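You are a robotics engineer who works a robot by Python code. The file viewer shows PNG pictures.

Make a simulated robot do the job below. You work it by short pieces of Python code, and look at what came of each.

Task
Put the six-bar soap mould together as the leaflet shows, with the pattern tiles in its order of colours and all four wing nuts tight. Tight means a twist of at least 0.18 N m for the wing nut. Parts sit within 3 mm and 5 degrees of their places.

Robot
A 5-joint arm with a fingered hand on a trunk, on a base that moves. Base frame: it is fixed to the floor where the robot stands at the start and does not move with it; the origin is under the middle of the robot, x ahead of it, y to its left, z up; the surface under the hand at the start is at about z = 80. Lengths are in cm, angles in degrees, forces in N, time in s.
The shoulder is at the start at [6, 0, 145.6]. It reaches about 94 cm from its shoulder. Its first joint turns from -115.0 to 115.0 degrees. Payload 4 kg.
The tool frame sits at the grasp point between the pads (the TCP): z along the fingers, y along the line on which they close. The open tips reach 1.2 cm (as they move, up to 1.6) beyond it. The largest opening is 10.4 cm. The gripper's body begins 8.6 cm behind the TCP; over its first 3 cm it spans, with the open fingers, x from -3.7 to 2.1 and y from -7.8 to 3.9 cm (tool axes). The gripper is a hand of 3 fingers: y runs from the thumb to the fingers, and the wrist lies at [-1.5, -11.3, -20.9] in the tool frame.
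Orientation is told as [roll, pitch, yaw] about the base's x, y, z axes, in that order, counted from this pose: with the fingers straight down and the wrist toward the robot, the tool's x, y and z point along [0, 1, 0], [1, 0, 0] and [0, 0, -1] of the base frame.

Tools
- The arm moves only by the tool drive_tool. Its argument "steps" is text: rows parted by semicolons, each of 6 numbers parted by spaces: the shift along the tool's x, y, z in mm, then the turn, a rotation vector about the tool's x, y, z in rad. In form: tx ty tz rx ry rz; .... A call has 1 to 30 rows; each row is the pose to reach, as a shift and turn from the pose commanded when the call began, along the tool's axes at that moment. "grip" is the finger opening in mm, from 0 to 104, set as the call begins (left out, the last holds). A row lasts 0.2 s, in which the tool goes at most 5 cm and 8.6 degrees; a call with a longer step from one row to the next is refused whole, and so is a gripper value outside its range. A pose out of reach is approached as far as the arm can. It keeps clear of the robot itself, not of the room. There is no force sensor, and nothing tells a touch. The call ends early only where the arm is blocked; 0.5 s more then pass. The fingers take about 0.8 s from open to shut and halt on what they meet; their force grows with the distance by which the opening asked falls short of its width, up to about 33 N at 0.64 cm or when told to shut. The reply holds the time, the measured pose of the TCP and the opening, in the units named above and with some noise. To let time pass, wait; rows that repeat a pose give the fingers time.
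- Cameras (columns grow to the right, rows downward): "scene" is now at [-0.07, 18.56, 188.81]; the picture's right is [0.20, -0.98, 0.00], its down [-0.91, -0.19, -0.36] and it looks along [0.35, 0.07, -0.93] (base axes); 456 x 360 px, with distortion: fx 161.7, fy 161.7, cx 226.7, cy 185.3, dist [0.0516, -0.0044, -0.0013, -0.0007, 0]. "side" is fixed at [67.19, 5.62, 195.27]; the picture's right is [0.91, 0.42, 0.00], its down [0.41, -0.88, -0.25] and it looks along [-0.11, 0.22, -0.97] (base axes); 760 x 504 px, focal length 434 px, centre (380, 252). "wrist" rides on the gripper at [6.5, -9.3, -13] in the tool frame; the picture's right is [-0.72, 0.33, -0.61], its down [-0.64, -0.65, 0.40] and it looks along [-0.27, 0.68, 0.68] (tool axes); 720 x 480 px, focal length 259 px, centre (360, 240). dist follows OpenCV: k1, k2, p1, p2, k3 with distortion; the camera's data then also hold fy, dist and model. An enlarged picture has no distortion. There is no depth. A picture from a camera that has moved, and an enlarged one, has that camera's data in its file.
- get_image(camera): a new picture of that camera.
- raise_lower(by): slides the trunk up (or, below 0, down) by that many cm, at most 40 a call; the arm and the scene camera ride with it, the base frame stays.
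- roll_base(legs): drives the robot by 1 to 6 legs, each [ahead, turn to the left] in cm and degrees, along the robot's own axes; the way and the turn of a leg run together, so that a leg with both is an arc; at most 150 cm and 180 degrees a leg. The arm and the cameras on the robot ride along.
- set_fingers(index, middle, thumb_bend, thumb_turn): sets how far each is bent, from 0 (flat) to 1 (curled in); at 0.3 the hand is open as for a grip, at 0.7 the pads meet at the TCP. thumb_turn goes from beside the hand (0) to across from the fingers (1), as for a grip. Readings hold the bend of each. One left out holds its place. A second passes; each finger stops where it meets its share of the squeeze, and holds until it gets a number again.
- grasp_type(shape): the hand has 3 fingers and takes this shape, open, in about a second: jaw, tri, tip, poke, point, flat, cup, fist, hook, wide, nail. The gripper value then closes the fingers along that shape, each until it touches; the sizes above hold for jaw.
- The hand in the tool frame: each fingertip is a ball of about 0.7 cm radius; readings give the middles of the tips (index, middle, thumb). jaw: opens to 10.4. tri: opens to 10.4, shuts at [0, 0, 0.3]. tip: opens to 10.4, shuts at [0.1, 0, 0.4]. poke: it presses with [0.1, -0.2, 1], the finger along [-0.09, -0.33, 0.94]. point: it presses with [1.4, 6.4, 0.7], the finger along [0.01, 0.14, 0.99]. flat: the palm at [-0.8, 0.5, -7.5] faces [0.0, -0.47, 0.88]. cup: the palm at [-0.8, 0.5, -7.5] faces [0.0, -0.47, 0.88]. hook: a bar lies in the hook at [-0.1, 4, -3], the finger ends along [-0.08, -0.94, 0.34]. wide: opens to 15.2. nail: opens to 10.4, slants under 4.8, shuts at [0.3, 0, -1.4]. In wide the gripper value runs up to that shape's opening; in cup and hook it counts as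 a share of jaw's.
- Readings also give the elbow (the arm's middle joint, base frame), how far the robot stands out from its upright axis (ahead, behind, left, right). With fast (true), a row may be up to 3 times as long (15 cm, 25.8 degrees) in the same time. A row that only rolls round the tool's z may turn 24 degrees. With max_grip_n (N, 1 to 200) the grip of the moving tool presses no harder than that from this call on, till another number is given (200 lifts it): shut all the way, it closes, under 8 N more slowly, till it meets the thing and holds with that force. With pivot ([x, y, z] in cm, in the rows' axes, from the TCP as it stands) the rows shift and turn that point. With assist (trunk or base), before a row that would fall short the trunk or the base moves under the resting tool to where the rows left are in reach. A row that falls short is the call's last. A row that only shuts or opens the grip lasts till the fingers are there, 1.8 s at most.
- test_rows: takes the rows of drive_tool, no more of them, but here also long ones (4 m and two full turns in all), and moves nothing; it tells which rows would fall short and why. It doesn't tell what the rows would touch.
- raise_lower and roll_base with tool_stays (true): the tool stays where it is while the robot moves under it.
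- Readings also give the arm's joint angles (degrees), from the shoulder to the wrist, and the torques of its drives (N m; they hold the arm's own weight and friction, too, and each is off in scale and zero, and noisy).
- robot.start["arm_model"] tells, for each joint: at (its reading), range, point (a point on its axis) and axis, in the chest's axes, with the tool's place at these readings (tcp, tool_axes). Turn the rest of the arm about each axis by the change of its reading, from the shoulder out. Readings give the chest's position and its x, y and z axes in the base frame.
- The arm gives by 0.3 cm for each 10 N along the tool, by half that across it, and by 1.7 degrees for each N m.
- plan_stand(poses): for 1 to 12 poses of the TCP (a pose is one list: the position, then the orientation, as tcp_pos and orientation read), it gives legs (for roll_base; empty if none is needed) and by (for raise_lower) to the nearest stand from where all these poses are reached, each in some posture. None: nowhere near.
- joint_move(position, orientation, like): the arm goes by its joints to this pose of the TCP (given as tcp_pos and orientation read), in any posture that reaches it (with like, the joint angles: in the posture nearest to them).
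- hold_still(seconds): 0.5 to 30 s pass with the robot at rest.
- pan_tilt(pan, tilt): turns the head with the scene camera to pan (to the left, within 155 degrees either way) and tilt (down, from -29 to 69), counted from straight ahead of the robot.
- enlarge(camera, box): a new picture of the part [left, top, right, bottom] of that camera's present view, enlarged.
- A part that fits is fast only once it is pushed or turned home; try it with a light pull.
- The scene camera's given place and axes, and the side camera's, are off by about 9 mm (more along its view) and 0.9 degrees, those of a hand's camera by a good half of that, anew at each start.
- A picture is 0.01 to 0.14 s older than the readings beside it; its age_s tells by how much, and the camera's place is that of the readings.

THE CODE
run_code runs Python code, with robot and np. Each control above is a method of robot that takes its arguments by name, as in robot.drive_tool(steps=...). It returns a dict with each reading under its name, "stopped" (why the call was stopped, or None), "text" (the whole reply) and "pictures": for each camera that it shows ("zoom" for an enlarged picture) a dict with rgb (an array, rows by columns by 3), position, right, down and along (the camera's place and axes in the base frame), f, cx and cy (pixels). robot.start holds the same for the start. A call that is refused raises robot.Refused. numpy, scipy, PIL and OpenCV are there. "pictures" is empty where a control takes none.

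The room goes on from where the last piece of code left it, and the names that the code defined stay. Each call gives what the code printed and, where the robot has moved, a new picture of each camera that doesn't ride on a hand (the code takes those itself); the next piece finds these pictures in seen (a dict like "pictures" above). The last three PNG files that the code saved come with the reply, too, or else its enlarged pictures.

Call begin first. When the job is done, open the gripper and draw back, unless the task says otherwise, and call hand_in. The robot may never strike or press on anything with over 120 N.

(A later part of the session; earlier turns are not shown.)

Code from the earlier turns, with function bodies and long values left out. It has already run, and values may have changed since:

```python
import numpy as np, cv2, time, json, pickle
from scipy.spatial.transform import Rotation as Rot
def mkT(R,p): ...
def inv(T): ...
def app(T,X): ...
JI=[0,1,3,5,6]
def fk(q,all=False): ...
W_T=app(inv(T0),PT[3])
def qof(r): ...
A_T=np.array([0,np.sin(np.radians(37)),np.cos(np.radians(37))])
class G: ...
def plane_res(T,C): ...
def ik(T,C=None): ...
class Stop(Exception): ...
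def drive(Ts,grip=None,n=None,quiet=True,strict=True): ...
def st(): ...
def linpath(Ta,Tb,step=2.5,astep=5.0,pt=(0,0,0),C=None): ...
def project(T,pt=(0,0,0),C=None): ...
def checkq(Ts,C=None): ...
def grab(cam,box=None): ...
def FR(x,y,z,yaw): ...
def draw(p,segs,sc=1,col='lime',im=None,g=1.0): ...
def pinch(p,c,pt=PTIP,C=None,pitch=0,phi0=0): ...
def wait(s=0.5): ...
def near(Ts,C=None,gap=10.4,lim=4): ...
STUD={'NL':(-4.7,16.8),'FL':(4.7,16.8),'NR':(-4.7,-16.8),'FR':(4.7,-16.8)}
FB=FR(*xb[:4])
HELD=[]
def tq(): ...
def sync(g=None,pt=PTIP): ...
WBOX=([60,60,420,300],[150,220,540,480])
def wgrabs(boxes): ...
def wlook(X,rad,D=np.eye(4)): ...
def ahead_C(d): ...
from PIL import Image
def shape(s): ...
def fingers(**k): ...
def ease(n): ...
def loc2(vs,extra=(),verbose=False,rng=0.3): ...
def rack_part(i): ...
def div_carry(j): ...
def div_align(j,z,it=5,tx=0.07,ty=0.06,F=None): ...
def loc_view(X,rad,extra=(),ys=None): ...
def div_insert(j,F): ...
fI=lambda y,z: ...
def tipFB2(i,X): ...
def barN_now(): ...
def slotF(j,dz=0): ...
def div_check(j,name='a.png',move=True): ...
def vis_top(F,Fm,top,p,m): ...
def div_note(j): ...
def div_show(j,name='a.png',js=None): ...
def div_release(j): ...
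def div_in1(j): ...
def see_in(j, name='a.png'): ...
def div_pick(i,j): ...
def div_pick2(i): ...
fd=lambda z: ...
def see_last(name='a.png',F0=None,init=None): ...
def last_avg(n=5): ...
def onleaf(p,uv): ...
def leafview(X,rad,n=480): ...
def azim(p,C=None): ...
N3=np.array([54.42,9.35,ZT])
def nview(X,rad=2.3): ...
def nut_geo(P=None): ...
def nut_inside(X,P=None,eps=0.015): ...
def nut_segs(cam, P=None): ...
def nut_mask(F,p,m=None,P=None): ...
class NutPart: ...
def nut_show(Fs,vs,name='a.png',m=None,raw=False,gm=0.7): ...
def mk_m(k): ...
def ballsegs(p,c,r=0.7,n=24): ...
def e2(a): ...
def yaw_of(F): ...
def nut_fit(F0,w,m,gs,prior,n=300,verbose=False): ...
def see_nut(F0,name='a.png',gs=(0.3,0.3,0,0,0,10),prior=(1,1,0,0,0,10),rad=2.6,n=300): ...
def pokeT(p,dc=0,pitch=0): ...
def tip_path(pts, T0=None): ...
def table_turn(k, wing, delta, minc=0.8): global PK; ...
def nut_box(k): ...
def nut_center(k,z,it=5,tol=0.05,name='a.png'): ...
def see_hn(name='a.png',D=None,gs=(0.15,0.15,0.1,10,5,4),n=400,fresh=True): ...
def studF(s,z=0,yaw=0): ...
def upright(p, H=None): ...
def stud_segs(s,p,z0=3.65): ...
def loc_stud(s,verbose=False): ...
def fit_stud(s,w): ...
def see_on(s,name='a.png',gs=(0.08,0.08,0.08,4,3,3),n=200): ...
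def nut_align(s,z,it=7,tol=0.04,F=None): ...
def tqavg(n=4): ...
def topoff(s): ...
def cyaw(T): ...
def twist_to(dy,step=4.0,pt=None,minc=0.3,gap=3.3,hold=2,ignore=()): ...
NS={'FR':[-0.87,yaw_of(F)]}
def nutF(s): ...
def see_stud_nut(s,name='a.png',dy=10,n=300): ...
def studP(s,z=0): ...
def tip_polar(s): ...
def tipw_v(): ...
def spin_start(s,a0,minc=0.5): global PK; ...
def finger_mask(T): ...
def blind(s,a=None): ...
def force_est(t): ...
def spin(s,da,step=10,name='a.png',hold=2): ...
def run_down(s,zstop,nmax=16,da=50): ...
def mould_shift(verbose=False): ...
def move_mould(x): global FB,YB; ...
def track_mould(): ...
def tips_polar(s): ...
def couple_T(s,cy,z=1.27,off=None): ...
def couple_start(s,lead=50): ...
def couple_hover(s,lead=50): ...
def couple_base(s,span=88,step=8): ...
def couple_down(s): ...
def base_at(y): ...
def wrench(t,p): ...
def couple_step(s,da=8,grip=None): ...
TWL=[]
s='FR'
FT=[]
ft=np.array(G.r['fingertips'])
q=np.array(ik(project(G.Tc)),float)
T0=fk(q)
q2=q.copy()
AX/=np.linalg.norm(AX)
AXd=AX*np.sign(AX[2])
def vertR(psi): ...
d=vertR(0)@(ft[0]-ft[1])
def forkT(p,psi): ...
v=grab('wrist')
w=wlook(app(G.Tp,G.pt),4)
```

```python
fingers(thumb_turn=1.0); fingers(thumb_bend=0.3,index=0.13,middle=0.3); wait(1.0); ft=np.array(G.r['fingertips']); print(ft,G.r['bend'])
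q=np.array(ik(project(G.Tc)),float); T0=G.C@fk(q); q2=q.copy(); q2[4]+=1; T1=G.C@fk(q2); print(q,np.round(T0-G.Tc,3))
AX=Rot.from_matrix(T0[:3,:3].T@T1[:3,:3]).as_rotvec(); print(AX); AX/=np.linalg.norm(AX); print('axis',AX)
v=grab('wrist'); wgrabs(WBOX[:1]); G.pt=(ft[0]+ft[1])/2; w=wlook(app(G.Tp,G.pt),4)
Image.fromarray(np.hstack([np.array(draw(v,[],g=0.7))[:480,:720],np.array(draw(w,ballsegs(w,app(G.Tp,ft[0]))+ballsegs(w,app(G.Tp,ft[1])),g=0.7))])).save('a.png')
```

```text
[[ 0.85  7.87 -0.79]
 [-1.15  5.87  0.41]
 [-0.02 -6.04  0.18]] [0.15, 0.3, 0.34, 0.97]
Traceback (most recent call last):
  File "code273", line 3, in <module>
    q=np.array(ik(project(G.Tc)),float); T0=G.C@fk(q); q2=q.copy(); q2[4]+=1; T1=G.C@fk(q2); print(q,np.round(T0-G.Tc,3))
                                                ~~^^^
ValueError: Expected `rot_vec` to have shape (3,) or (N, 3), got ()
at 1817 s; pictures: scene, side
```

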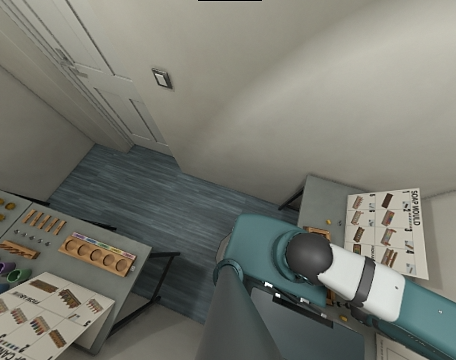

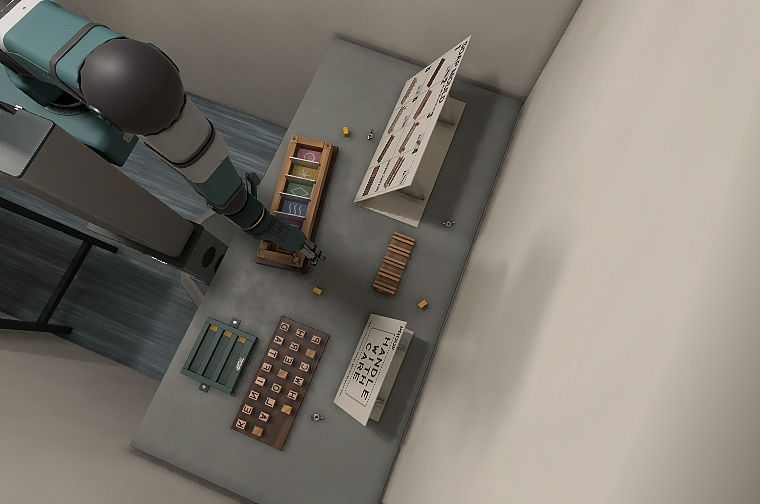

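```python
import dis, types
def gnames(code):
    s={i.argval for i in dis.get_instructions(code) if i.opname in ('LOAD_GLOBAL','LOAD_NAME')}
    for c in code.co_consts:
        if isinstance(c,types.CodeType): s|=gnames(c)
    return s
USED={}
for n_,f in list(globals().items()):
    fs=[f] if isinstance(f,types.FunctionType) else ([m_ for m_ in vars(f).values() if isinstance(m_,types.FunctionType)] if isinstance(f,type) else [])
    for ff in fs:
        if ff.__globals__ is globals():
            for g in gnames(ff.__code__):
                if g in globals() and not callable(globals()[g]) and not isinstance(globals()[g],types.ModuleType): USED.setdefault(g,[]).append(n_)
print({k:v[:4] for k,v in USED.items()})
dis.dis(fk); print(robot.start['arm_model'])
```

```text
{'robot': ['zoom', 'drive', 'shot', 'mosaic'], 'R0': ['ori2R', 'R2ori', 'tiltR', 'solve'], 'AX': ['fk'], 'T0': ['fk'], 'Q0': ['fk'], 'PT': ['fk'], 'JI': ['qof', 'tq'], 'W_T': ['plane_res', 'ik', '_hs'], 'SH': ['plane_res', 'ik', 'solve', 'to_carry'], 'A_T': ['plane_res', 'ik', 'solve', 'project'], 'OFF2': ['ik'], 'L2': ['ik'], 'OFF1': ['ik'], 'L1': ['ik'], 'QR': ['qok'], 'HELD': ['body', 'held_spheres', 'div_carry', 'div_release'], 'ZT': ['clear', 'pivot', 'tile_flat', 'phi_to_c'], 'BOX': ['clear', 'setboxes', 'swept', 'pick_end'], 'OBS': ['clear', 'swept', 'slotpic', 'onleaf'], 'WALLS': ['clear', 'swept'], 'handpoly': ['feats', 'nohand'], 'sift': ['feats'], 'palmpoly': ['m', 'occmask', 'mk'], 'par': ['find'], 'oi': ['triall'], 'ot': ['triall'], 'tracks': ['triall', 'setobs'], 'ox': ['triall'], 'CT': ['f1', 'f2', 'f3'], 'ox0': ['f3'], 'PAT': ['o', 'base_e', 'pe', 'trace'], 'xo': ['fs'], 'Xo': ['fs'], 'TS0': ['fs', 'camnow'], 'SCENEC': ['fix', 'camnow'], 'HEC': ['fix', 'camnow', 'locate', 'wgrabs'], 'SIDEC':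 ['fix', 'camnow'], 'HE0': ['camnow', 'locate', 'Tsof', 'wgrabs'], 'SIZE': ['camnow', 'look'], 'STUD': ['setboxes', '_base_e0', 'see_part', 'see_hb'], 'FB': ['setboxes', 'world_edges', 'f', 'pocket'], 'TTH': ['tile_edges', 'tile_e', 'tile_flat', 'pick_tile'], 'THY': ['tile_edges', 'tile_e'], 'THX': ['tile_edges', 'tile_e'], 'FE': ['setobs'], 'cal': ['Tsof'], 'RA': ['room', 'unroom', 'base_margin', 'plan_legs'], 'TILE': ['world_edges', 'tile_flat', 'pick_tile', 'check_tile'], 'PTIP': ['down', 'f', 'phi_to_c', 'carry'], 'PD': ['pocketF', '_base_e0'], 'OCC': ['occmask', 'check_tile', 'finish_tile', '_base_e0'], 'PLACED': ['base_e', 'check_tile', 'finish_tile', 'move_mould'], 'WBOX': ['see_held', 'check_tile', 'see_pattern', 'see_tile_k'], 'TBOX': ['see_tile', 'check_tile', 'see_pattern', 'see_tile_k'], 'YB': ['fp', 'long_pick', 'fT', 'div_check'], 'PZ': ['trace'], 'ims': ['trace'], 'ENDP': ['see', 'pick_end'], 'STUDZ': ['_base_e0'], 'END': ['pick_end'], 'H_': ['pad'], 'VIS': ['divmodel'], 'Xb': ['divmodel'], 'X': ['divmodel'], 'FR_': ['hk', 'step_to'], 'IT': ['hk'], 'BARP': ['see_bar', 'see_hb', 'see_hb2', 'bar_w'], 'F1': ['pb'], 'yw': ['pb'], 'STATIC': ['add_static', 'stat_edges', 'div_check', 'barN_now'], 'FL1': ['pl'], 'FL_': ['slotpic'], 'tp': ['fT', 'fI'], 'yq': ['fT'], 'DIVF': ['div_plan', 'div_hover', 'div_center', 'rack_part'], 'HP': ['div_plan', 'see_hd', 'see_in', 'div_pick2'], 'DIVP': ['see_div_w', 'rack_part', 'see_hd', 'div_check'], 'DIVIN': ['div_check', 'div_note', 'move_mould'], 'DL': ['div_check', 'see_last'], 'DH': ['div_check', 'see_last'], 'i': ['fd'], 'NUTP': ['nut_geo', 'nut_inside', 'nut_segs', 'model'], 'NP_': ['nut_show', 'nut_fit', 'see_on', 'see_stud_nut'], 'Fs': ['model'], 'MS': ['model'], 'idx': ['model'], 'keys': ['model'], 'PK': ['tip_path', 'table_turn',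 'spin_start', 'spin'], 'NF': ['table_turn', 'nut_box', 'nut_center'], 'ZS': ['stud_segs', 'see_on', 'nut_align', 'topoff'], 'NS': ['nutF', 'see_stud_nut', 'tip_polar', 'spin_start'], 'RHO': ['spin_start', 'spin'], 'SPL': ['spin'], 'LEAD': ['spin'], 'FB00': ['track_mould'], 'PIT': ['couple_T'], 'TWL': ['couple_step'], 'AXd': ['vertR']}
 25           RESUME                   0

 26           LOAD_GLOBAL              0 (np)
              LOAD_ATTR                2 (eye)
              PUSH_NULL
              LOAD_CONST               1 (4)
              CALL                     1
              STORE_FAST               2 (T)
              BUILD_LIST               0
              STORE_FAST               3 (P)

 27           LOAD_GLOBAL              5 (range + NULL)
              LOAD_CONST               2 (5)
              CALL                     1
              GET_ITER
      L1:     FOR_ITER               150 (to L2)
              STORE_FAST               4 (i)

 28           LOAD_FAST                3 (P)
              LOAD_ATTR                7 (append + NULL|self)
              LOAD_GLOBAL              9 (app + NULL)
              LOAD_FAST                2 (T)
              LOAD_GLOBAL             10 (PT)
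              LOAD_FAST                4 (i)
              BINARY_SUBSCR
              CALL                     2
              CALL                     1
              POP_TOP

 29           LOAD_GLOBAL             12 (Rot)
              LOAD_ATTR               14 (from_rotvec)
              PUSH_NULL
              LOAD_GLOBAL             16 (AX)
              LOAD_FAST                4 (i)
              BINARY_SUBSCR
              LOAD_GLOBAL              0 (np)
              LOAD_ATTR               18 (radians)
              PUSH_NULL
              LOAD_FAST_LOAD_FAST      4 (q, i)
              BINARY_SUBSCR
              LOAD_GLOBAL             20 (Q0)
              LOAD_FAST                4 (i)
              BINARY_SUBSCR
              BINARY_OP               10 (-)
              CALL                     1
              BINARY_OP                5 (*)
              CALL                     1
              LOAD_ATTR               23 (as_matrix + NULL|self)
              CALL                     0
              STORE_FAST               5 (R)

 30           LOAD_FAST                2 (T)
              LOAD_GLOBAL             25 (mkT + NULL)
              LOAD_FAST                5 (R)
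              LOAD_GLOBAL             10 (PT)
              LOAD_FAST                4 (i)
              BINARY_SUBSCR
              LOAD_FAST                5 (R)
              LOAD_GLOBAL             10 (PT)
              LOAD_FAST                4 (i)
              BINARY_SUBSCR
              BINARY_OP                4 (@)
              BINARY_OP               10 (-)
              CALL                     2
              BINARY_OP                4 (@)
              STORE_FAST               2 (T)
              JUMP_BACKWARD          152 (to L1)

 27   L2:     END_FOR
              POP_TOP

 31           LOAD_FAST                1 (all)
              TO_BOOL
              POP_JUMP_IF_FALSE       31 (to L3)
              LOAD_FAST                2 (T)
              LOAD_GLOBAL             26 (T0)
              BINARY_OP                4 (@)
              LOAD_GLOBAL              0 (np)
              LOAD_ATTR               28 (array)
              PUSH_NULL
              LOAD_FAST                3 (P)
              CALL                     1
              BUILD_TUPLE              2
              RETURN_VALUE
      L3:     LOAD_FAST                2 (T)
              LOAD_GLOBAL             26 (T0)
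              BINARY_OP                4 (@)
              RETURN_VALUE
{'at': [-35.07, 69.15, 0.0, 145.23, -0.01, -71.38, 0.57], 'range': [[-112.0, 112.0], [-18.0, 155.0], [0.0, 0.0], [2.0, 147.0], [0.0, 0.0], [-115.0, 115.0], [-172.0, 172.0]], 'point': [[6.0, -0.02, -9.99], [6.0, -0.02, 0.01], [13.78, 5.44, 3.63], [33.04, 18.96, 8.6], [30.32, 17.05, -2.88], [19.17, 9.23, -22.78], [22.62, 11.65, -28.37]], 'axis': [[0.0, 0.0002, -1.0], [-0.5745, 0.8185, 0.0001], [0.0, 0.0, 0.0], [-0.5745, 0.8185, 0.0001], [0.0, 0.0, 0.0], [-0.5745, 0.8185, 0.0001], [0.4925, 0.3458, -0.7986]], 'slides': [False, False, False, False, False, False, False], 'tcp': [27.58, 17.02, -43.7], 'tool_axes': [[-0.568, 0.823, 0.0061], [0.823, 0.568, 0.0], [-0.0035, 0.005, -1.0]]}
at 1817 s; pictures: none, as the robot has not moved
```

```python
am=robot.start['arm_model']; print(JI,A_T,W_T)
AX=np.array([np.array(am['axis'][j])/np.linalg.norm(am['axis'][j]) for j in JI])
u_,_,vt_=np.linalg.svd(np.array(am['tool_axes']).T); T0=mkT(u_@vt_,np.array(am['tcp']))
def _chk():
    for Tx in (project(G.Tc),pinch(N3+[0,0,5],20),pinch(N3+[0,0,9],-40,pitch=15)):
        print(np.round(G.C@fk(ik(Tx))-Tx,3)[:3].ravel())
    print(np.round(G.C@fk(qof(G.r)) -G.T,2)[:3,3] if True else '')
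try: _chk()
except Exception as e: print(repr(e))
AXd=np.array(A_T)/np.linalg.norm(A_T); AXd*=np.sign(AXd[2]); print(AXd)
def _t():
    ft=np.array(G.r['fingertips']); d=vertR(0)@(ft[0]-ft[1]); print('tips line',d,np.degrees(np.arctan2(d[1],d[0])),np.linalg.norm(d)); G.pt=(ft[0]+ft[1])/2
    for psi in (150,120,60,0,-60,-120,-170):
        T=forkT(studP('FR',-0.05),psi)
        print(psi,np.round(ik(T),1),np.round(plane_res(T,G.C),4),np.round(app(T,[6.5,-9.3,-13]),1),np.round(app(T,ft[2]),1))
    v=grab('wrist'); wgrabs(WBOX[:1]); w=wlook(app(G.Tp,G.pt),4)
    Image.fromarray(np.hstack([np.array(draw(v,[],g=0.7))[:480,:720],np.array(draw(w,ballsegs(w,app(G.Tp,ft[0]))+ballsegs(w,app(G.Tp,ft[1])),g=0.7))])).save('a.png')
_t()
```

```text
[0, 1, 3, 5, 6] [0.  0.6 0.8] [ -1.51 -11.35 -20.93]
[-0.   -0.   -0.   -0.01 -0.   -0.   -0.   -0.    0.   -0.    0.   -0.01]
[-0.    0.   -0.   -0.02 -0.   -0.   -0.   -0.    0.   -0.   -0.   -0.02]
[ 0.   -0.   -0.   -0.01 -0.   -0.   -0.   -0.   -0.   -0.    0.   -0.02]
[-0.01 -0.03 -0.12]
[0.  0.6 0.8]
tips line [ 2.32  2.   -0.25] 40.77033514900431 3.0724582991474434
150 [ 102.    67.9  105.1    7.  -158.8] 0.0 [ 38.6  11.3 106.9] [46.4 14.3 94.4]
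120 [ 103.8   67.8  105.2    6.9 -130.6] 0.0 [ 34.2  11.8 106.9] [42.5 10.5 94.4]
60 [106.3  67.2 108.5   4.2 -73.1] 0.0 [ 29.   18.5 106.9] [32.  10.6 94.4]
0 [105.4  66.7 112.8   0.5 -12.2] 0.0 [ 32.2  26.3 106.9] [26.8 19.8 94.4]
-60 [101.6  66.5 113.9  -0.4  51.6] 0.0 [ 40.5  27.5 106.9] [32.2 28.9 94.4]
-120 [ 99.2  66.9 110.5   2.5 114.1] 0.0 [ 45.7  20.9 106.9] [42.8 28.7 94.4]
-170 [100.   67.5 106.8   5.7 163.3] 0.0 [ 43.7  14.  106.9] [47.8 21.4 94.4]
at 1817 s; pictures: a.png
```

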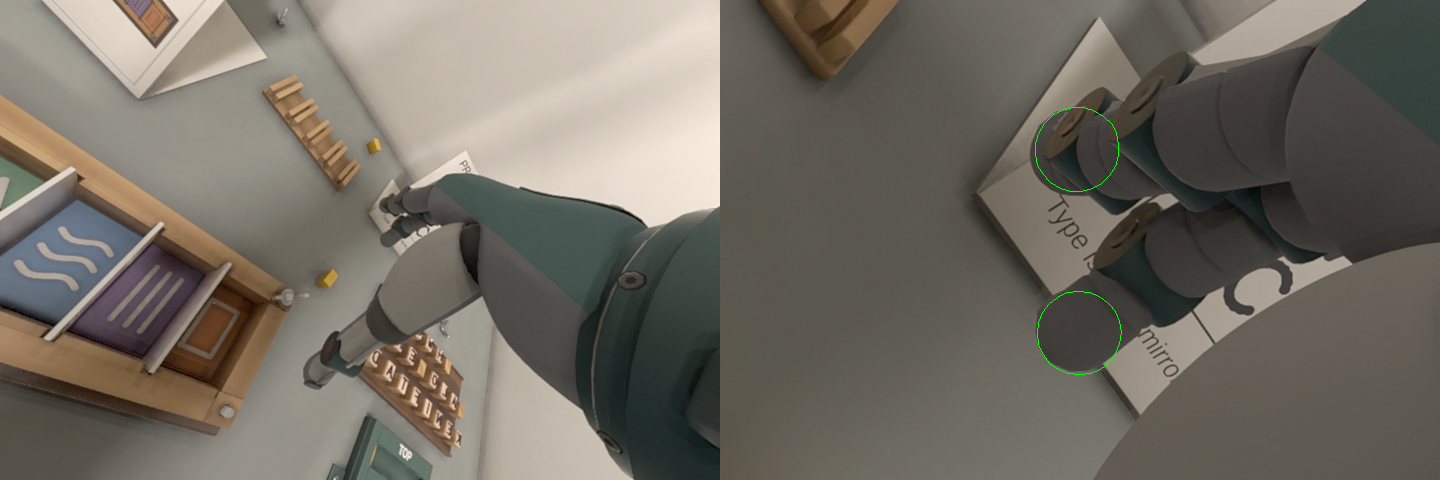

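```python
_fm1=finger_mask
def finger_mask(T):
    if G.shape!='fork': return _fm1(T)
    tp=np.array(G.r['fingertips']); C=[];R=[]
    for t in np.linspace(0,1,14):
        C+=[tp[0]*(1-t)+t*np.array([0.6,3.4,-5.8]),tp[1]*(1-t)+t*np.array([-1.1,4.4,-4.8])]; R+=[0.76+0.35*t]*2
    C+=[[0,-2.6,-9],[0,-3.8,-6.5],[0,-5,-4],[0,-5.6,-2],tp[2]]; R+=[2.3,1.8,1.3,1.1,0.8]
    C=app(T,np.array(C,float)); R=np.array(R)
    def m(p,W,uv):
        o=p['position']; d=W-o; L=np.linalg.norm(d,axis=1); d/=L[:,None]; c=C-o; t=d@c.T
        dist=np.sqrt(np.maximum((c**2).sum(1)[None]-t**2,0)); hit=(dist<R[None])&(t-np.sqrt(np.maximum(R[None]**2-dist**2,0))<L[:,None]+0.05)
        h,w_=p['rgb'].shape[:2]
        return ~hit.any(1)&(uv[:,0]>3)&(uv[:,0]<w_-3)&(uv[:,1]>3)&(uv[:,1]<h-3)
    return m
def fork_update():
    ft=np.array(G.r['fingertips']); G.pt=(ft[0]+ft[1])/2; G.ft0=ft.copy(); d=vertR(0)@(ft[0]-ft[1]); G.fa=np.degrees(np.arctan2(d[1],d[0])); G.shape='fork'
    HELD[:]=[(ft[0],0.72),(ft[0]*0.7+0.3*np.array([0.6,3.4,-5.8]),0.9)]; print('fork',ft[:2].tolist(),'angle %.1f rho %.2f dz %.2f'%(G.fa,np.hypot(*d[:2])/2,d[2]))
def fkT(s,psi,z): return forkT(studP(s,NS[s][0]+z)+G.off,psi)
def fork_tips(s): return app(G.Tv,np.array(G.r['fingertips']))[:2]-studP(s,NS[s][0])
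def loc_stud(s,verbose=False):
    wgrabs(WBOX[:1]); x,y=STUD[s]; sy=np.sign(y); vs=[]
    for X_,r_ in ((app(FB,[x*0.6,y-sy*1.0,3]),5.5),(app(FB,[0,y-sy*7,2.5]),7)):
        try: vs.append(wlook(X_,r_))
        except Exception as e: print('no view',repr(e))
    D=loc2(vs,(),verbose); G.Tv=D@G.Tp; G.vs=vs; G.D=D; return D
def fork_hover(s,psi):
    fork_update(); G.off=np.zeros(3); G.psi=psi
    A=project(G.Tc,G.pt); Ts=linpath(A,fkT(s,psi,8),2.0,5.0,pt=G.pt); checkq(Ts); nr=near(Ts,gap=10.4,lim=4); print(nr)
    if min(list(nr.values())+[9])<1: raise Stop('tight')
    drive(Ts+Ts[-1:]); sync(pt=G.pt); drive([fkT(s,psi,z) for z in (7.5,6.5,5.3,4.3,3.7,3.5,3.5,3.5)])
    see_stud_nut(s,dy=8,n=200); t=fork_tips(s); print('   tips',np.round(t,2).tolist()); G.off=G.off-(t.mean(0)-[0,0,3.5])*0.9
NS['FR'][1]=-44
fork_hover('FR',-44+50-40.8)
```

```text
fork [[0.85, 7.87, -0.79], [-1.15, 5.87, 0.41]] angle 40.8 rho 1.53 dz -0.25
{}
Traceback (most recent call last):
  File "code276", line 34, in <module>
    fork_hover('FR',-44+50-40.8)
    ~~~~~~~~~~^^^^^^^^^^^^^^^^^^
  File "code276", line 31, in fork_hover
    drive(Ts+Ts[-1:]); sync(pt=G.pt); drive([fkT(s,psi,z) for z in (7.5,6.5,5.3,4.3,3.7,3.5,3.5,3.5)])
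    ~~~~~^^^^^^^^^^^^
Refused: row 6 steps farther than a row can; nothing moved
at 1817 s; pictures: scene, side
```

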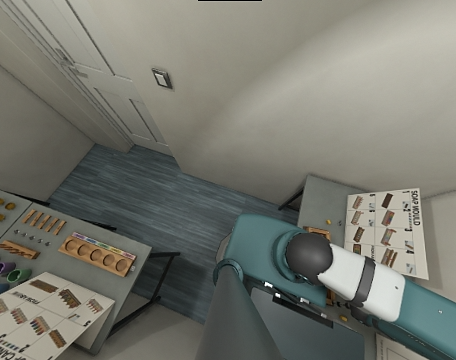

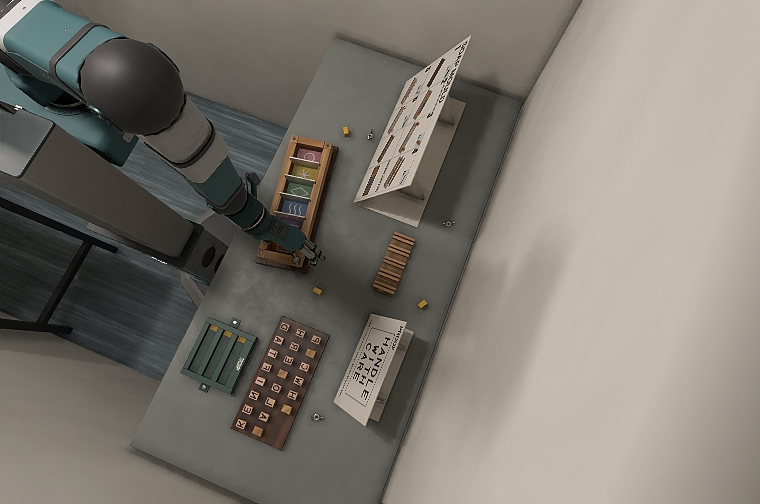

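```python
def jpath(TB,TA=None,deg=4.0,cm=2.0):
    qa=np.array(ik(project(G.Tc) if TA is None else TA),float); qb=np.array(ik(TB),float); n=2
    while True:
        Ts=[G.C@fk(qa+(qb-qa)*t) for t in np.r_[0,ease(n)]]
        da=max(np.degrees(Rot.from_matrix(a[:3,:3].T@b[:3,:3]).magnitude()) for a,b in zip(Ts,Ts[1:])); dd=max(np.linalg.norm(a[:3,3]-b[:3,3]) for a,b in zip(Ts,Ts[1:]))
        if da<deg*1.5 and dd<cm*1.5: break
        n=int(n*1.3)+1
    return Ts[1:-1]+[TB]
def jgo(TB,gap=10.4,minc=1.0,ignore=(),hold=1,**k):
    Ts=jpath(TB,**k); checkq(Ts); nr=near(Ts,gap=gap,lim=4); print('jgo',nr)
    if min([v for kk,v in nr.items() if kk not in ignore]+[9])<minc: raise Stop('jgo too tight')
    drive(Ts+Ts[-1:]*hold)
def fork_hover(s,psi):
    fork_update(); G.off=np.zeros(3); G.psi=psi
    jgo(fkT(s,psi,8)); sync(pt=G.pt); drive([fkT(s,psi,z) for z in (7.5,6.5,5.3,4.3,3.7,3.5,3.5,3.5)])
    see_stud_nut(s,dy=8,n=200); t=fork_tips(s); print('   tips',np.round(t,2).tolist()); G.off=G.off-(t.mean(0)-[0,0,3.5])*0.9
fork_hover('FR',-44+50-40.8)
```

```text
fork [[0.85, 7.87, -0.79], [-1.15, 5.87, 0.41]] angle 40.8 rho 1.53 dz -0.25
jgo {}
  nut on FR rel [-0.03 -0.01 -1.28] z on axis -1.244 yaw -43.6 sc 1.88
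   tips [[1.64, 0.12, 3.41], [-1.48, -0.24, 3.57]]
at 1822 s; pictures: scene, side, a.png
```

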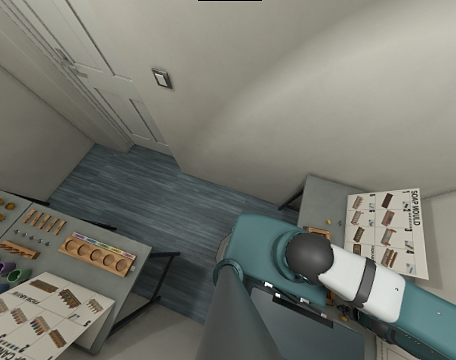

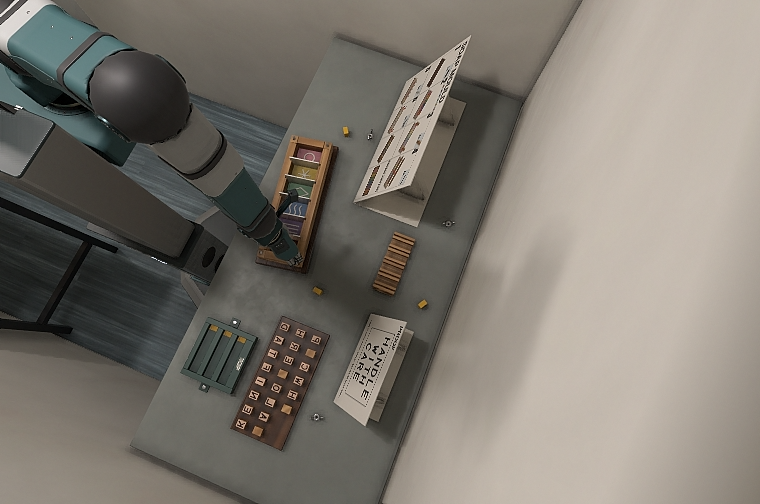

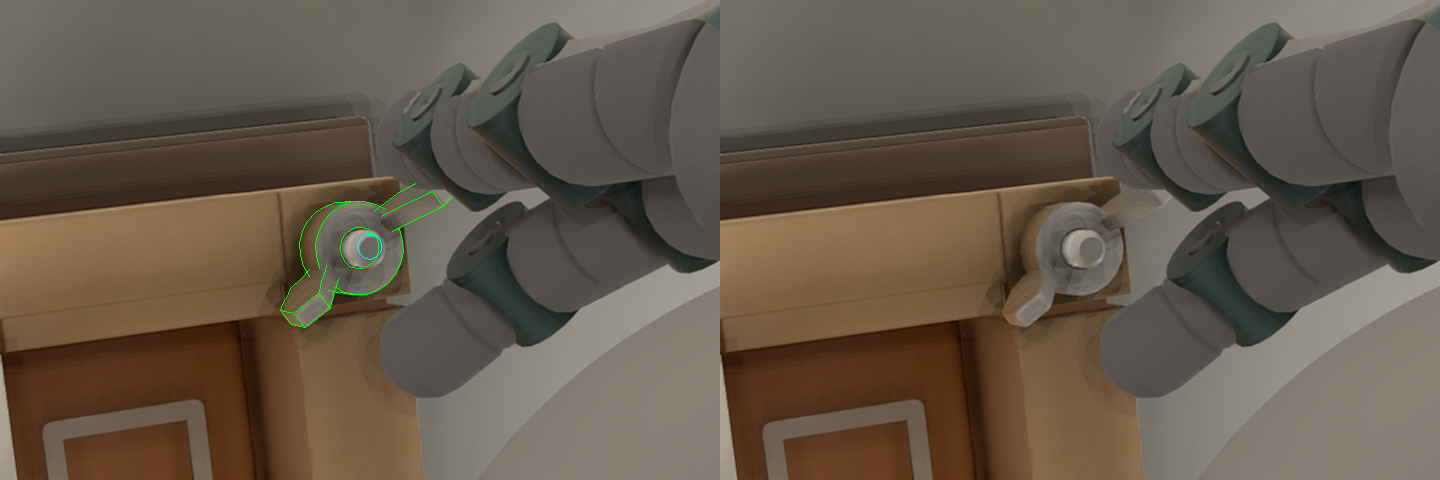

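```python
def tqw(n=3):
    R=[tq()]
    for k in range(n-1): wait(0.5); R.append(tq())
    return np.mean(R,0)
def fork_see(s,dy=8,n=200):
    z=NS[s][0]; F=see_stud_nut(s,dy=dy,n=n); G.zv=NS[s][0]; NS[s][0]=z; return F
def fork_base(s):
    psi=G.psi; drive([fkT(s,psi+d,3.5) for d in (6,12,18,24,30,36,42)]); B=[]
    for d in (36,30,24,18,12,6,0):
        drive([fkT(s,psi+d+3,3.5),fkT(s,psi+d,3.5),fkT(s,psi+d,3.5)]); B.append(tqw(2))
    G.B0=np.mean(B[1:],0); print('base',np.round(G.B0,3),np.round(np.std(B[1:],0),3))
def fork_down(s,zs=(2.5,1.3)):
    z0=3.5
    for z in zs:
        drive([fkT(s,G.psi,zz) for zz in np.linspace(z0,z,4)[1:]]+[fkT(s,G.psi,z)]*2); z0=z
        for it in range(3):
            fork_see(s,5,120); t=fork_tips(s); e=t.mean(0)-[0,0,z]; print('   tips in nut',np.round(app(inv(FR(0,0,0,NS[s][1])),t),2).tolist())
            if np.abs(e).max()<0.09 or it==2: break
            G.off=G.off-e*0.8; drive([fkT(s,G.psi,z)]*3)
def fork_step(s,da=6,z=1.3):
    n=int(abs(da)/4+0.999); drive([fkT(s,G.psi-da*t,z) for t in np.linspace(0,1,n+1)[1:]]+[fkT(s,G.psi-da,z)]); G.psi-=da
    t=tqw(3)-G.B0; x=wrench(t,studP(s,-0.05)); NS[s][1]-=da*0.5
    fork_see(s,max(8,da*0.7),200); tn=app(inv(FR(0,0,0,NS[s][1])),fork_tips(s)); ft=np.array(G.r['fingertips'])-G.ft0
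    print('  psi %.0f nut %.1f | twist %.3f force %s | roll %.3f | tips in nut %s | defl %s'%(G.psi,NS[s][1],-x[3],np.round(x[:3],1),t[4],np.round(tn,2).tolist(),np.round(ft[:2],2).tolist())); TWL.append((s,G.psi,NS[s][1],-x[3],t[4])); G.tn=tn; return -x[3]
NS['FR'][0]=-1.32; TWL=[]
fork_base('FR'); fork_down('FR')
for k in range(6):
    tw=fork_step('FR')
    if tw>0.3 or np.abs(G.tn[:,0]).max()>1.7 or np.abs(G.tn[:,1]).min()<0.35: break
track_mould()
```

```text
base [ -1.71 -12.62  -1.37  -0.03   0.02] [0.18 0.24 0.21 0.05 0.02]
  nut on FR rel [-0.06  0.01 -1.22] z on axis -1.213 yaw -43.4 sc 1.91
   tips in nut [[1.1, 1.25, 2.4], [-1.03, -1.24, 2.66]]
  nut on FR rel [-0.05  0.03 -1.17] z on axis -1.230 yaw -43.6 sc 1.91
   tips in nut [[1.16, 1.11, 1.13], [-0.96, -1.39, 1.4]]
  nut on FR rel [-0.06  0.04 -1.13] z on axis -1.209 yaw -43.8 sc 1.90
   tips in nut [[1.11, 1.24, 1.13], [-1.01, -1.27, 1.39]]
  nut on FR rel [-0.    0.06 -1.09] z on axis -1.224 yaw -44.5 sc 1.94
  psi -41 nut -44.5 | twist -0.034 force [-0.2 -1.3 -0.3] | roll 0.000 | tips in nut [[1.3, 1.28, 1.19], [-1.03, -1.03, 1.49]] | defl [[0.14, 0.15, -0.08], [0.0, 0.0, 0.0]]
  nut on FR rel [ 0.01  0.05 -1.12] z on axis -1.239 yaw -44.5 sc 1.91
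  psi -47 nut -44.5 | twist 0.028 force [ 0.1 -0.2 -0.4] | roll 0.033 | tips in nut [[1.36, 1.14, 1.16], [-1.21, -0.9, 1.46]] | defl [[0.14, 0.15, -0.08], [0.0, 0.0, 0.0]]
  nut on FR rel [ 0.01  0.01 -1.25] z on axis -1.269 yaw -43.4 sc 1.91
  psi -53 nut -43.4 | twist -0.010 force [0.6 0.6 0.8] | roll -0.030 | tips in nut [[1.43, 0.97, 1.27], [-1.29, -0.66, 1.47]] | defl [[0.14, 0.15, -0.08], [0.09, 0.11, 0.05]]
  nut on FR rel [-0.04 -0.04 -1.39] z on axis -1.252 yaw -44.2 sc 1.89
  psi -59 nut -44.2 | twist 0.057 force [1.6 2.3 1.4] | roll -0.017 | tips in nut [[3.15, 0.06, 1.32], [-1.12, -0.75, 1.36]] | defl [[-0.18, 1.41, -1.24], [-0.06, 0.27, -0.1]]
  mould vs start [[-0.14, 0.02, 0.0], [0.0, 0.0, -0.67]]
at 1843 s; pictures: scene, side, a.png
```

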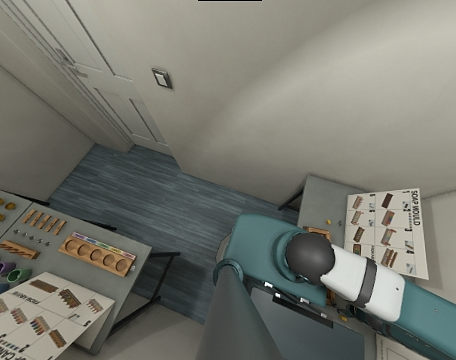

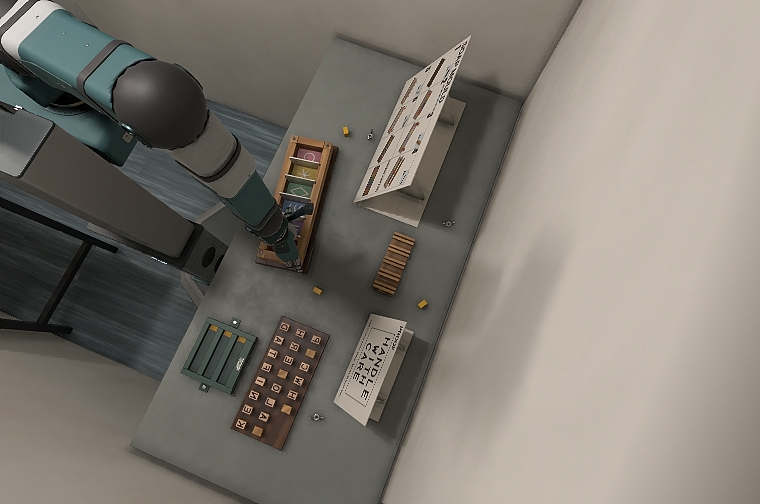

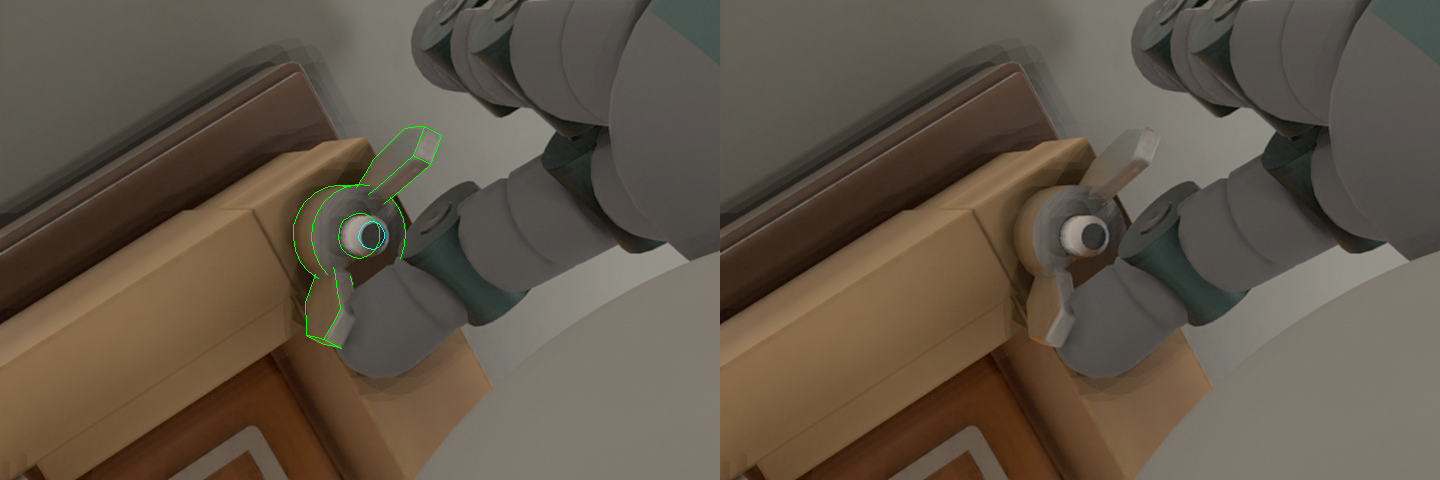

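```python
for k in range(5): wait(0.6); print(G.r['time_s'],G.r['fingertips'],G.r['bend'],np.round(np.array(tq())-G.B0,2))
print(G.r['text'])
dis.dis(drive)
```

```text
1844.0 [[0.68, 9.34, -2.09], [-1.06, 5.6, 0.57], [0.06, -6.0, 0.05]] [0.02, 0.32, 0.34, 0.99] [-0.86 -1.7  -2.1  -0.82  0.06]
1844.7 [[0.68, 9.34, -2.09], [-1.5, 5.82, 0.41], [0.06, -6.0, 0.05]] [0.02, 0.31, 0.34, 0.99] [-0.2   0.3  -0.29 -0.04 -0.06]
1845.3 [[0.68, 9.34, -2.09], [-1.11, 6.05, 0.29], [0.06, -6.0, 0.05]] [0.02, 0.29, 0.34, 0.99] [ 0.06 -0.65  0.06 -0.06 -0.02]
1845.9 [[0.68, 9.34, -2.09], [-1.23, 5.72, 0.47], [0.06, -6.0, 0.05]] [0.02, 0.31, 0.34, 0.99] [-0.36 -0.29 -0.03 -0.1   0.  ]
1846.5 [[0.68, 9.34, -2.09], [-1.0, 6.31, 0.22], [0.06, -6.0, 0.05]] [0.02, 0.28, 0.34, 0.99] [ 0.08 -0.76 -0.4  -0.08 -0.01]
time_s: 1846.5
tcp_pos: [34.53, 24.63, 90.87]
orientation: [0.0, 36.9, -58.8]
finger_gap: 13.96
shape: fingers
bend: [0.02, 0.28, 0.34, 0.99]
fingertips: [[0.68, 9.34, -2.09], [-1.0, 6.31, 0.22], [0.06, -6.0, 0.05]]
joint angles: [101.6, 66.7, 0.0, 113.7, 0.0, -0.5, 50.5]
joint torques: [-1.62, -13.38, 1.16, -1.77, 0.13, -0.1, 0.01]
elbow: [31.63, 21.2, 149.88]
trunk travel left (down, up): [-91.3, 7.7]
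robot x, y, heading: [-0.34, 20.01, 93.4]
stands out: [28.6, 28.6, 32.6, 42.9]
chest position: [-0.1, 20.04, 139.97]
chest axes: [[-0.0568, 0.9984, 0.0], [-0.9984, -0.0568, 0.0], [0.0, 0.0, 1.0]]
head pan, tilt: [19.9, 67.9]
 60           RESUME                   0

 61           LOAD_GLOBAL              1 (range + NULL)
              LOAD_CONST               1 (0)
              LOAD_GLOBAL              3 (len + NULL)
              LOAD_FAST                0 (Ts)
              CALL                     1
              LOAD_CONST               2 (30)
              CALL                     3
              GET_ITER
      L1:     FOR_ITER               236 (to L6)
              STORE_FAST               5 (i)

 62           LOAD_FAST_LOAD_FAST      5 (Ts, i)
              LOAD_FAST                5 (i)
              LOAD_CONST               2 (30)
              BINARY_OP                0 (+)
              BINARY_SLICE
              STORE_FAST               6 (ch)
              BUILD_MAP                0
              STORE_FAST               7 (kw)

 63           LOAD_FAST                1 (grip)
              POP_JUMP_IF_NONE        20 (to L2)
              LOAD_FAST                5 (i)
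              LOAD_CONST               1 (0)
              COMPARE_OP              88 (bool(==))
              POP_JUMP_IF_FALSE       14 (to L2)
              LOAD_GLOBAL              5 (float + NULL)
              LOAD_FAST                1 (grip)
              CALL                     1
              LOAD_FAST                7 (kw)
              LOAD_CONST               3 ('grip')
              STORE_SUBSCR

 64   L2:     LOAD_FAST                2 (n)
              POP_JUMP_IF_NONE        10 (to L3)
              LOAD_FAST                5 (i)
              LOAD_CONST               1 (0)
              COMPARE_OP              88 (bool(==))
              POP_JUMP_IF_FALSE        4 (to L3)
              LOAD_FAST_LOAD_FAST     39 (n, kw)
              LOAD_CONST               4 ('max_grip_n')
              STORE_SUBSCR

 65   L3:     LOAD_GLOBAL              7 (upd + NULL)
              LOAD_GLOBAL              8 (robot)
              LOAD_ATTR               10 (drive_tool)
              PUSH_NULL
              LOAD_CONST              10 (())
              LOAD_CONST               5 ('steps')
              LOAD_GLOBAL             13 (rows_of + NULL)
              LOAD_FAST                6 (ch)
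              LOAD_GLOBAL             14 (G)
              LOAD_ATTR               16 (Tc)
              CALL                     2
              BUILD_MAP                1
              LOAD_FAST                7 (kw)
              DICT_MERGE               1
              CALL_FUNCTION_EX         1
              CALL                     1
              STORE_FAST               8 (r)

 66           LOAD_FAST                6 (ch)
              LOAD_CONST               6 (-1)
              BINARY_SUBSCR
              LOAD_ATTR               19 (copy + NULL|self)
              CALL                     0
              LOAD_GLOBAL             14 (G)
              STORE_ATTR               8 (Tc)

 67           LOAD_FAST                8 (r)
              LOAD_CONST               7 ('stopped')
              BINARY_SUBSCR
              TO_BOOL
              POP_JUMP_IF_TRUE         2 (to L4)
              JUMP_BACKWARD          145 (to L1)

 68   L4:     LOAD_GLOBAL             21 (print + NULL)
              LOAD_CONST               8 ('STOPPED')
              LOAD_FAST                8 (r)
              LOAD_CONST               7 ('stopped')
              BINARY_SUBSCR
              CALL                     2
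              POP_TOP
              LOAD_GLOBAL             21 (print + NULL)
              LOAD_FAST                8 (r)
              LOAD_CONST               9 ('text')
              BINARY_SUBSCR
              CALL                     1
              POP_TOP
              LOAD_GLOBAL             14 (G)
              LOAD_ATTR               22 (T)
              LOAD_ATTR               19 (copy + NULL|self)
              CALL                     0
              LOAD_GLOBAL             14 (G)
              STORE_ATTR               8 (Tc)

 69           LOAD_FAST                4 (strict)
              TO_BOOL
              POP_JUMP_IF_FALSE       14 (to L5)
              LOAD_GLOBAL             25 (Stop + NULL)
              LOAD_FAST                8 (r)
              LOAD_CONST               7 ('stopped')
              BINARY_SUBSCR
              CALL                     1
              RAISE_VARARGS            1

 70   L5:     LOAD_FAST                8 (r)
              SWAP                     2
              POP_TOP
              RETURN_VALUE

 61   L6:     END_FOR
              POP_TOP

 71           LOAD_FAST                3 (quiet)
              TO_BOOL
              POP_JUMP_IF_TRUE        10 (to L7)
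              LOAD_GLOBAL             27 (st + NULL)
              CALL                     0
              POP_TOP

 72   L7:     LOAD_FAST_CHECK          8 (r)
              RETURN_VALUE
at 1846 s; pictures: scene, side
```

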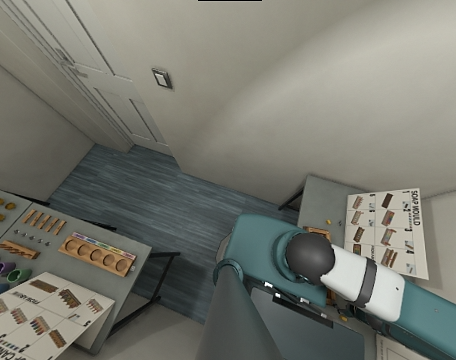

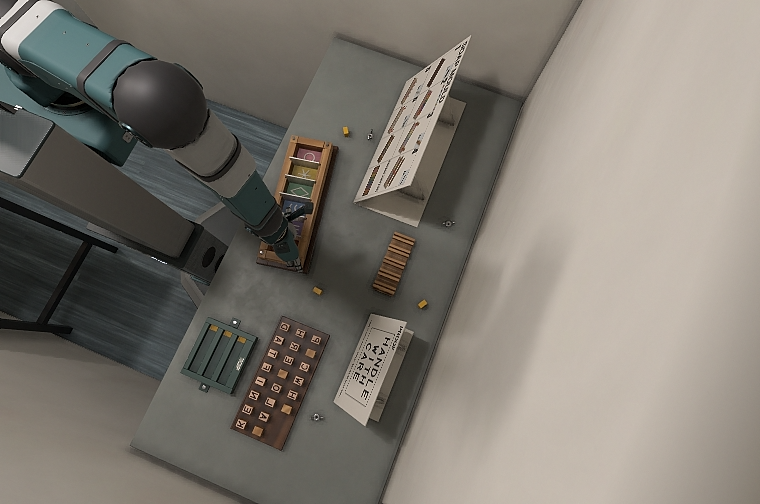

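```python
def _t():
    s='FR'; drive([fkT(s,G.psi+d,1.3) for d in (4,8,12,16,20)]); G.psi+=20
    drive([fkT(s,G.psi,z) for z in (1.6,2.2,3,4,5.5,7,8.5,10,11,11)]); HELD[:]=[]
    p=studP(s,11); jgo(pinch(p,azim(p))); track_mould()
    shape('jaw'); wait(0.5)
    fingers(index=0.0); 
    for tt in (0.9,0.8,0.7):
        for tb,mb in ((0.45,0.5),(0.55,0.58),(0.65,0.66),(0.75,0.72)):
            if tb==0.45: fingers(thumb_bend=tb,middle=mb)
            fingers(thumb_turn=tt,thumb_bend=tb,middle=mb); wait(0.5); print(tt,tb,mb,G.r['fingertips'],G.r['bend'])
_t()
```

```text
jgo {}
  mould vs start [[-0.05, 0.03, 0.0], [0.0, 0.0, -0.22]]
0.9 0.45 0.5 [[1.16, 9.56, -2.46], [-1.11, 3.3, 0.39], [1.39, -4.22, 0.19]] [0.0, 0.5, 0.37, 0.92]
0.9 0.55 0.58 [[1.16, 9.56, -2.46], [-1.07, 2.46, 0.43], [1.47, -2.94, 0.37]] [0.0, 0.57, 0.5, 0.92]
0.9 0.65 0.66 [[1.16, 9.56, -2.46], [-1.13, 1.31, 0.48], [1.32, -1.62, 0.3]] [0.0, 0.66, 0.47, 0.94]
0.9 0.75 0.72 [[1.16, 9.56, -2.46], [-1.09, 0.21, 0.08], [1.25, 0.03, -0.04]] [0.0, 0.72, 0.8, 0.91]
0.8 0.45 0.5 [[1.16, 9.56, -2.46], [-1.08, 3.37, 0.37], [2.79, -4.23, 0.03]] [0.0, 0.5, 0.53, 0.84]
0.8 0.55 0.58 [[1.16, 9.56, -2.46], [-1.03, 2.46, 0.34], [2.81, -2.88, 0.17]] [0.0, 0.57, 0.51, 0.84]
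0.8 0.65 0.66 [[1.16, 9.56, -2.46], [-1.14, 1.17, 0.42], [2.66, -1.65, 0.06]] [0.0, 0.66, 0.47, 0.85]
0.8 0.75 0.72 [[1.16, 9.56, -2.46], [-1.11, 0.24, 0.02], [2.51, -0.02, -0.08]] [0.0, 0.72, 0.81, 0.84]
0.7 0.45 0.5 [[1.16, 9.56, -2.46], [-1.14, 3.27, 0.35], [4.55, -4.2, -0.47]] [0.0, 0.5, 0.38, 0.8]
0.7 0.55 0.58 [[1.16, 9.56, -2.46], [-1.03, 2.41, 0.42], [4.38, -2.97, -0.39]] [0.0, 0.57, 0.44, 0.8]
0.7 0.65 0.66 [[1.16, 9.56, -2.46], [-1.11, 1.22, 0.36], [3.81, -1.61, -0.11]] [0.0, 0.66, 0.45, 0.75]
0.7 0.75 0.72 [[1.16, 9.56, -2.46], [-1.1, 0.26, 0.06], [3.46, 0.0, -0.41]] [0.0, 0.72, 0.82, 0.76]
at 1878 s; pictures: scene, side, 4185_zoom.png, 4186_zoom.png, 4187_zoom.png
```

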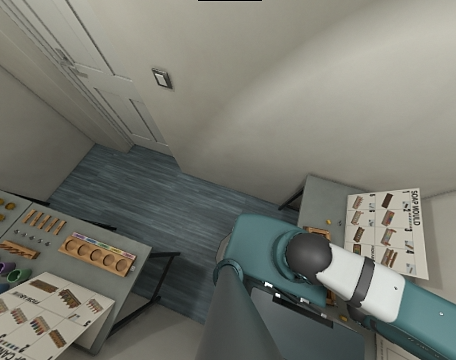

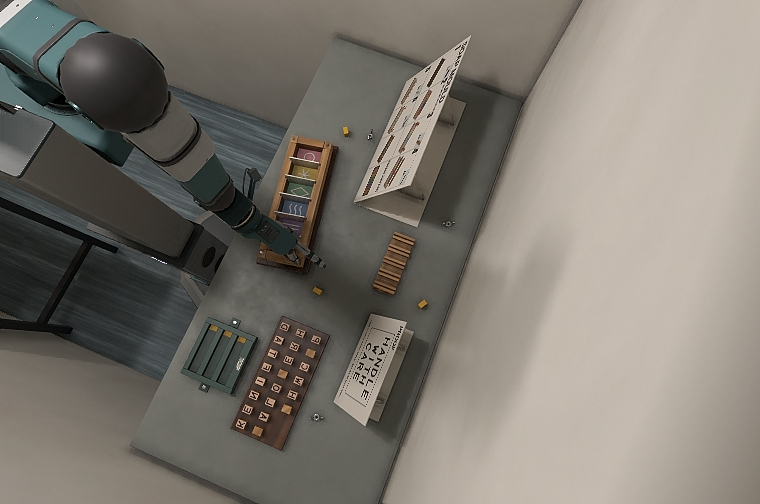

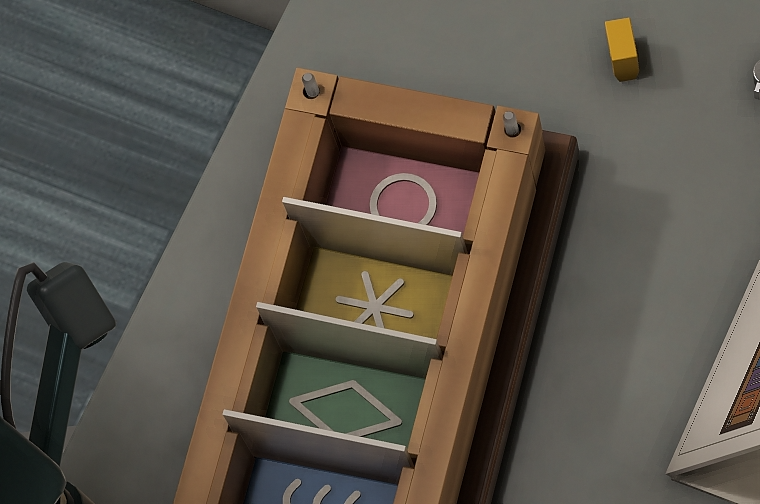

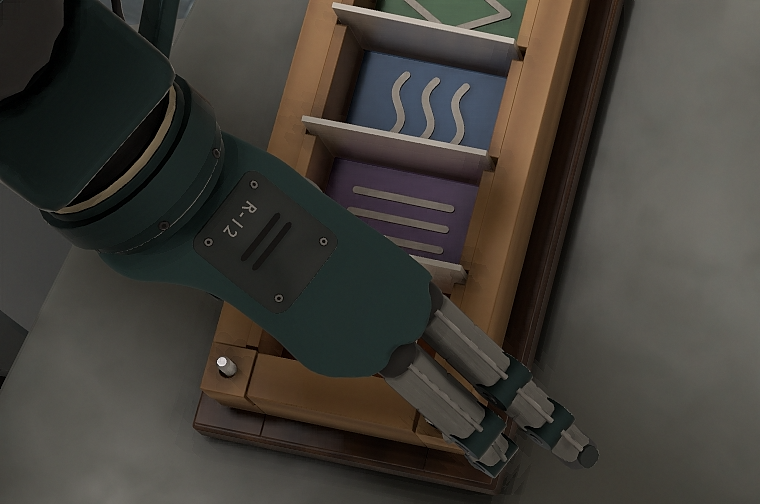

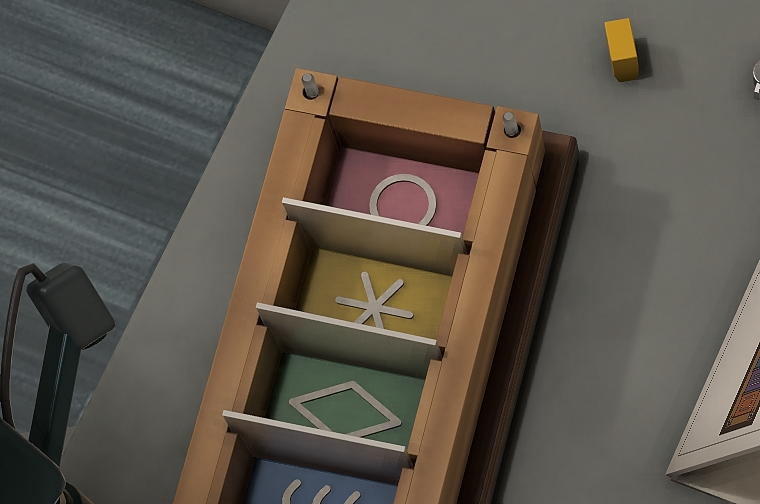

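```python
def _t():
    fingers(thumb_bend=0.45,middle=0.5); fingers(thumb_turn=0.88); fingers(index=0.95); wait(1.0); print(G.r['fingertips'],G.r['bend'])
    for tb,mb in ((0.6,0.6),(0.64,0.64),(0.68,0.68),(0.72,0.71),(0.76,0.74),(0.79,0.77),(0.6,0.6)):
        fingers(thumb_bend=tb,middle=mb); wait(0.5); print(tb,mb,G.r['fingertips'],G.r['bend'])
    for dd in (0,-10,-20):
        C=ahead_C(dd); p=studP('FR',-0.05); az=azim(p,C)
        for pit in (0,10,15,20,25,30):
            try:
                T=pinch(p,54,C=C,pitch=pit); R=T[:3,:3]
                print(dd,'az %.0f pit %d lean %.0f'%(az,pit,np.degrees(np.arcsin(R[2,0]))),'dh',[round(float(R[2]@np.array([2.7,-2*d,-0.15])),2) for d in (1.0,0.5,0.1)],np.round(ik(T,C)))
            except Exception as e: print(dd,pit,'x')
_t()
```

```text
[[0.48, -0.9, -0.69], [-1.11, 3.34, 0.4], [1.64, -4.21, 0.21]] [0.77, 0.5, 0.5, 0.9]
0.6 0.6 [[0.39, -1.58, -4.26], [-1.1, 2.01, 0.37], [1.6, -2.32, 0.35]] [0.92, 0.6, 0.61, 0.92]
0.64 0.64 [[0.52, -1.32, -4.88], [-1.16, 1.51, 0.37], [1.6, -1.8, 0.26]] [0.95, 0.64, 0.64, 0.93]
0.68 0.68 [[0.53, -1.18, -5.02], [-1.07, 1.04, 0.41], [1.61, -1.33, 0.3]] [0.95, 0.68, 0.68, 0.93]
0.72 0.71 [[0.53, -1.18, -5.02], [-1.1, 0.47, 0.2], [1.47, -0.78, 0.21]] [0.95, 0.71, 0.71, 0.94]
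0.76 0.74 [[0.49, -1.11, -5.0], [-1.1, -0.11, -0.29], [1.65, -0.18, -0.08]] [0.95, 0.74, 0.73, 0.94]
0.79 0.77 [[0.5, -0.95, -5.04], [-0.99, -0.65, -0.87], [1.67, 0.27, -0.34]] [0.95, 0.77, 0.8, 0.89]
0.6 0.6 [[0.51, -1.21, -5.0], [-1.04, 1.99, 0.42], [1.61, -2.21, 0.29]] [0.95, 0.6, 0.6, 0.93]
0 0 x
0 az -9 pit 10 lean -57 dh [-1.99, -2.08, -2.16] [ 98.  95. 115. -91. -73.]
0 az -9 pit 15 lean -42 dh [-1.33, -1.52, -1.67] [ 98.  85. 119. -71. -68.]
0 az -9 pit 20 lean -31 dh [-0.68, -0.98, -1.21] [ 99.  78. 119. -52. -64.]
0 az -9 pit 25 lean -21 dh [-0.06, -0.45, -0.77] [ 99.  74. 115. -34. -62.]
0 az -9 pit 30 lean -12 dh [0.54, 0.05, -0.34] [ 99.  73. 110. -16. -60.]
-10 az 6 pit 0 lean -48 dh [-1.89, -1.89, -1.89] [ 84.  92. 118. -88. -61.]
-10 az 6 pit 10 lean -31 dh [-0.96, -1.11, -1.23] [ 84.  81. 120. -61. -53.]
-10 az 6 pit 15 lean -24 dh [-0.5, -0.74, -0.93] [ 85.  77. 119. -48. -50.]
-10 az 6 pit 20 lean -18 dh [-0.06, -0.38, -0.64] [ 85.  74. 116. -35. -48.]
-10 az 6 pit 25 lean -13 dh [0.37, -0.04, -0.37] [ 85.  73. 113. -23. -47.]
-10 az 6 pit 30 lean -7 dh [0.78, 0.28, -0.11] [ 85.  73. 108. -10. -46.]
-20 az 20 pit 0 lean -28 dh [-1.12, -1.12, -1.12] [ 71.  82. 119. -66. -41.]
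-20 az 20 pit 10 lean -19 dh [-0.39, -0.56, -0.69] [ 71.  76. 117. -45. -37.]
-20 az 20 pit 15 lean -15 dh [-0.05, -0.3, -0.5] [ 71.  74. 114. -35. -35.]
-20 az 20 pit 20 lean -11 dh [0.29, -0.05, -0.32] [ 72.  73. 111. -24. -34.]
-20 az 20 pit 25 lean -8 dh [0.61, 0.19, -0.15] [ 72.  73. 107. -14. -33.]
-20 az 20 pit 30 lean -4 dh [0.92, 0.42, 0.02] [ 72.  73. 103.  -4. -33.]
at 1893 s; pictures: scene, side
```

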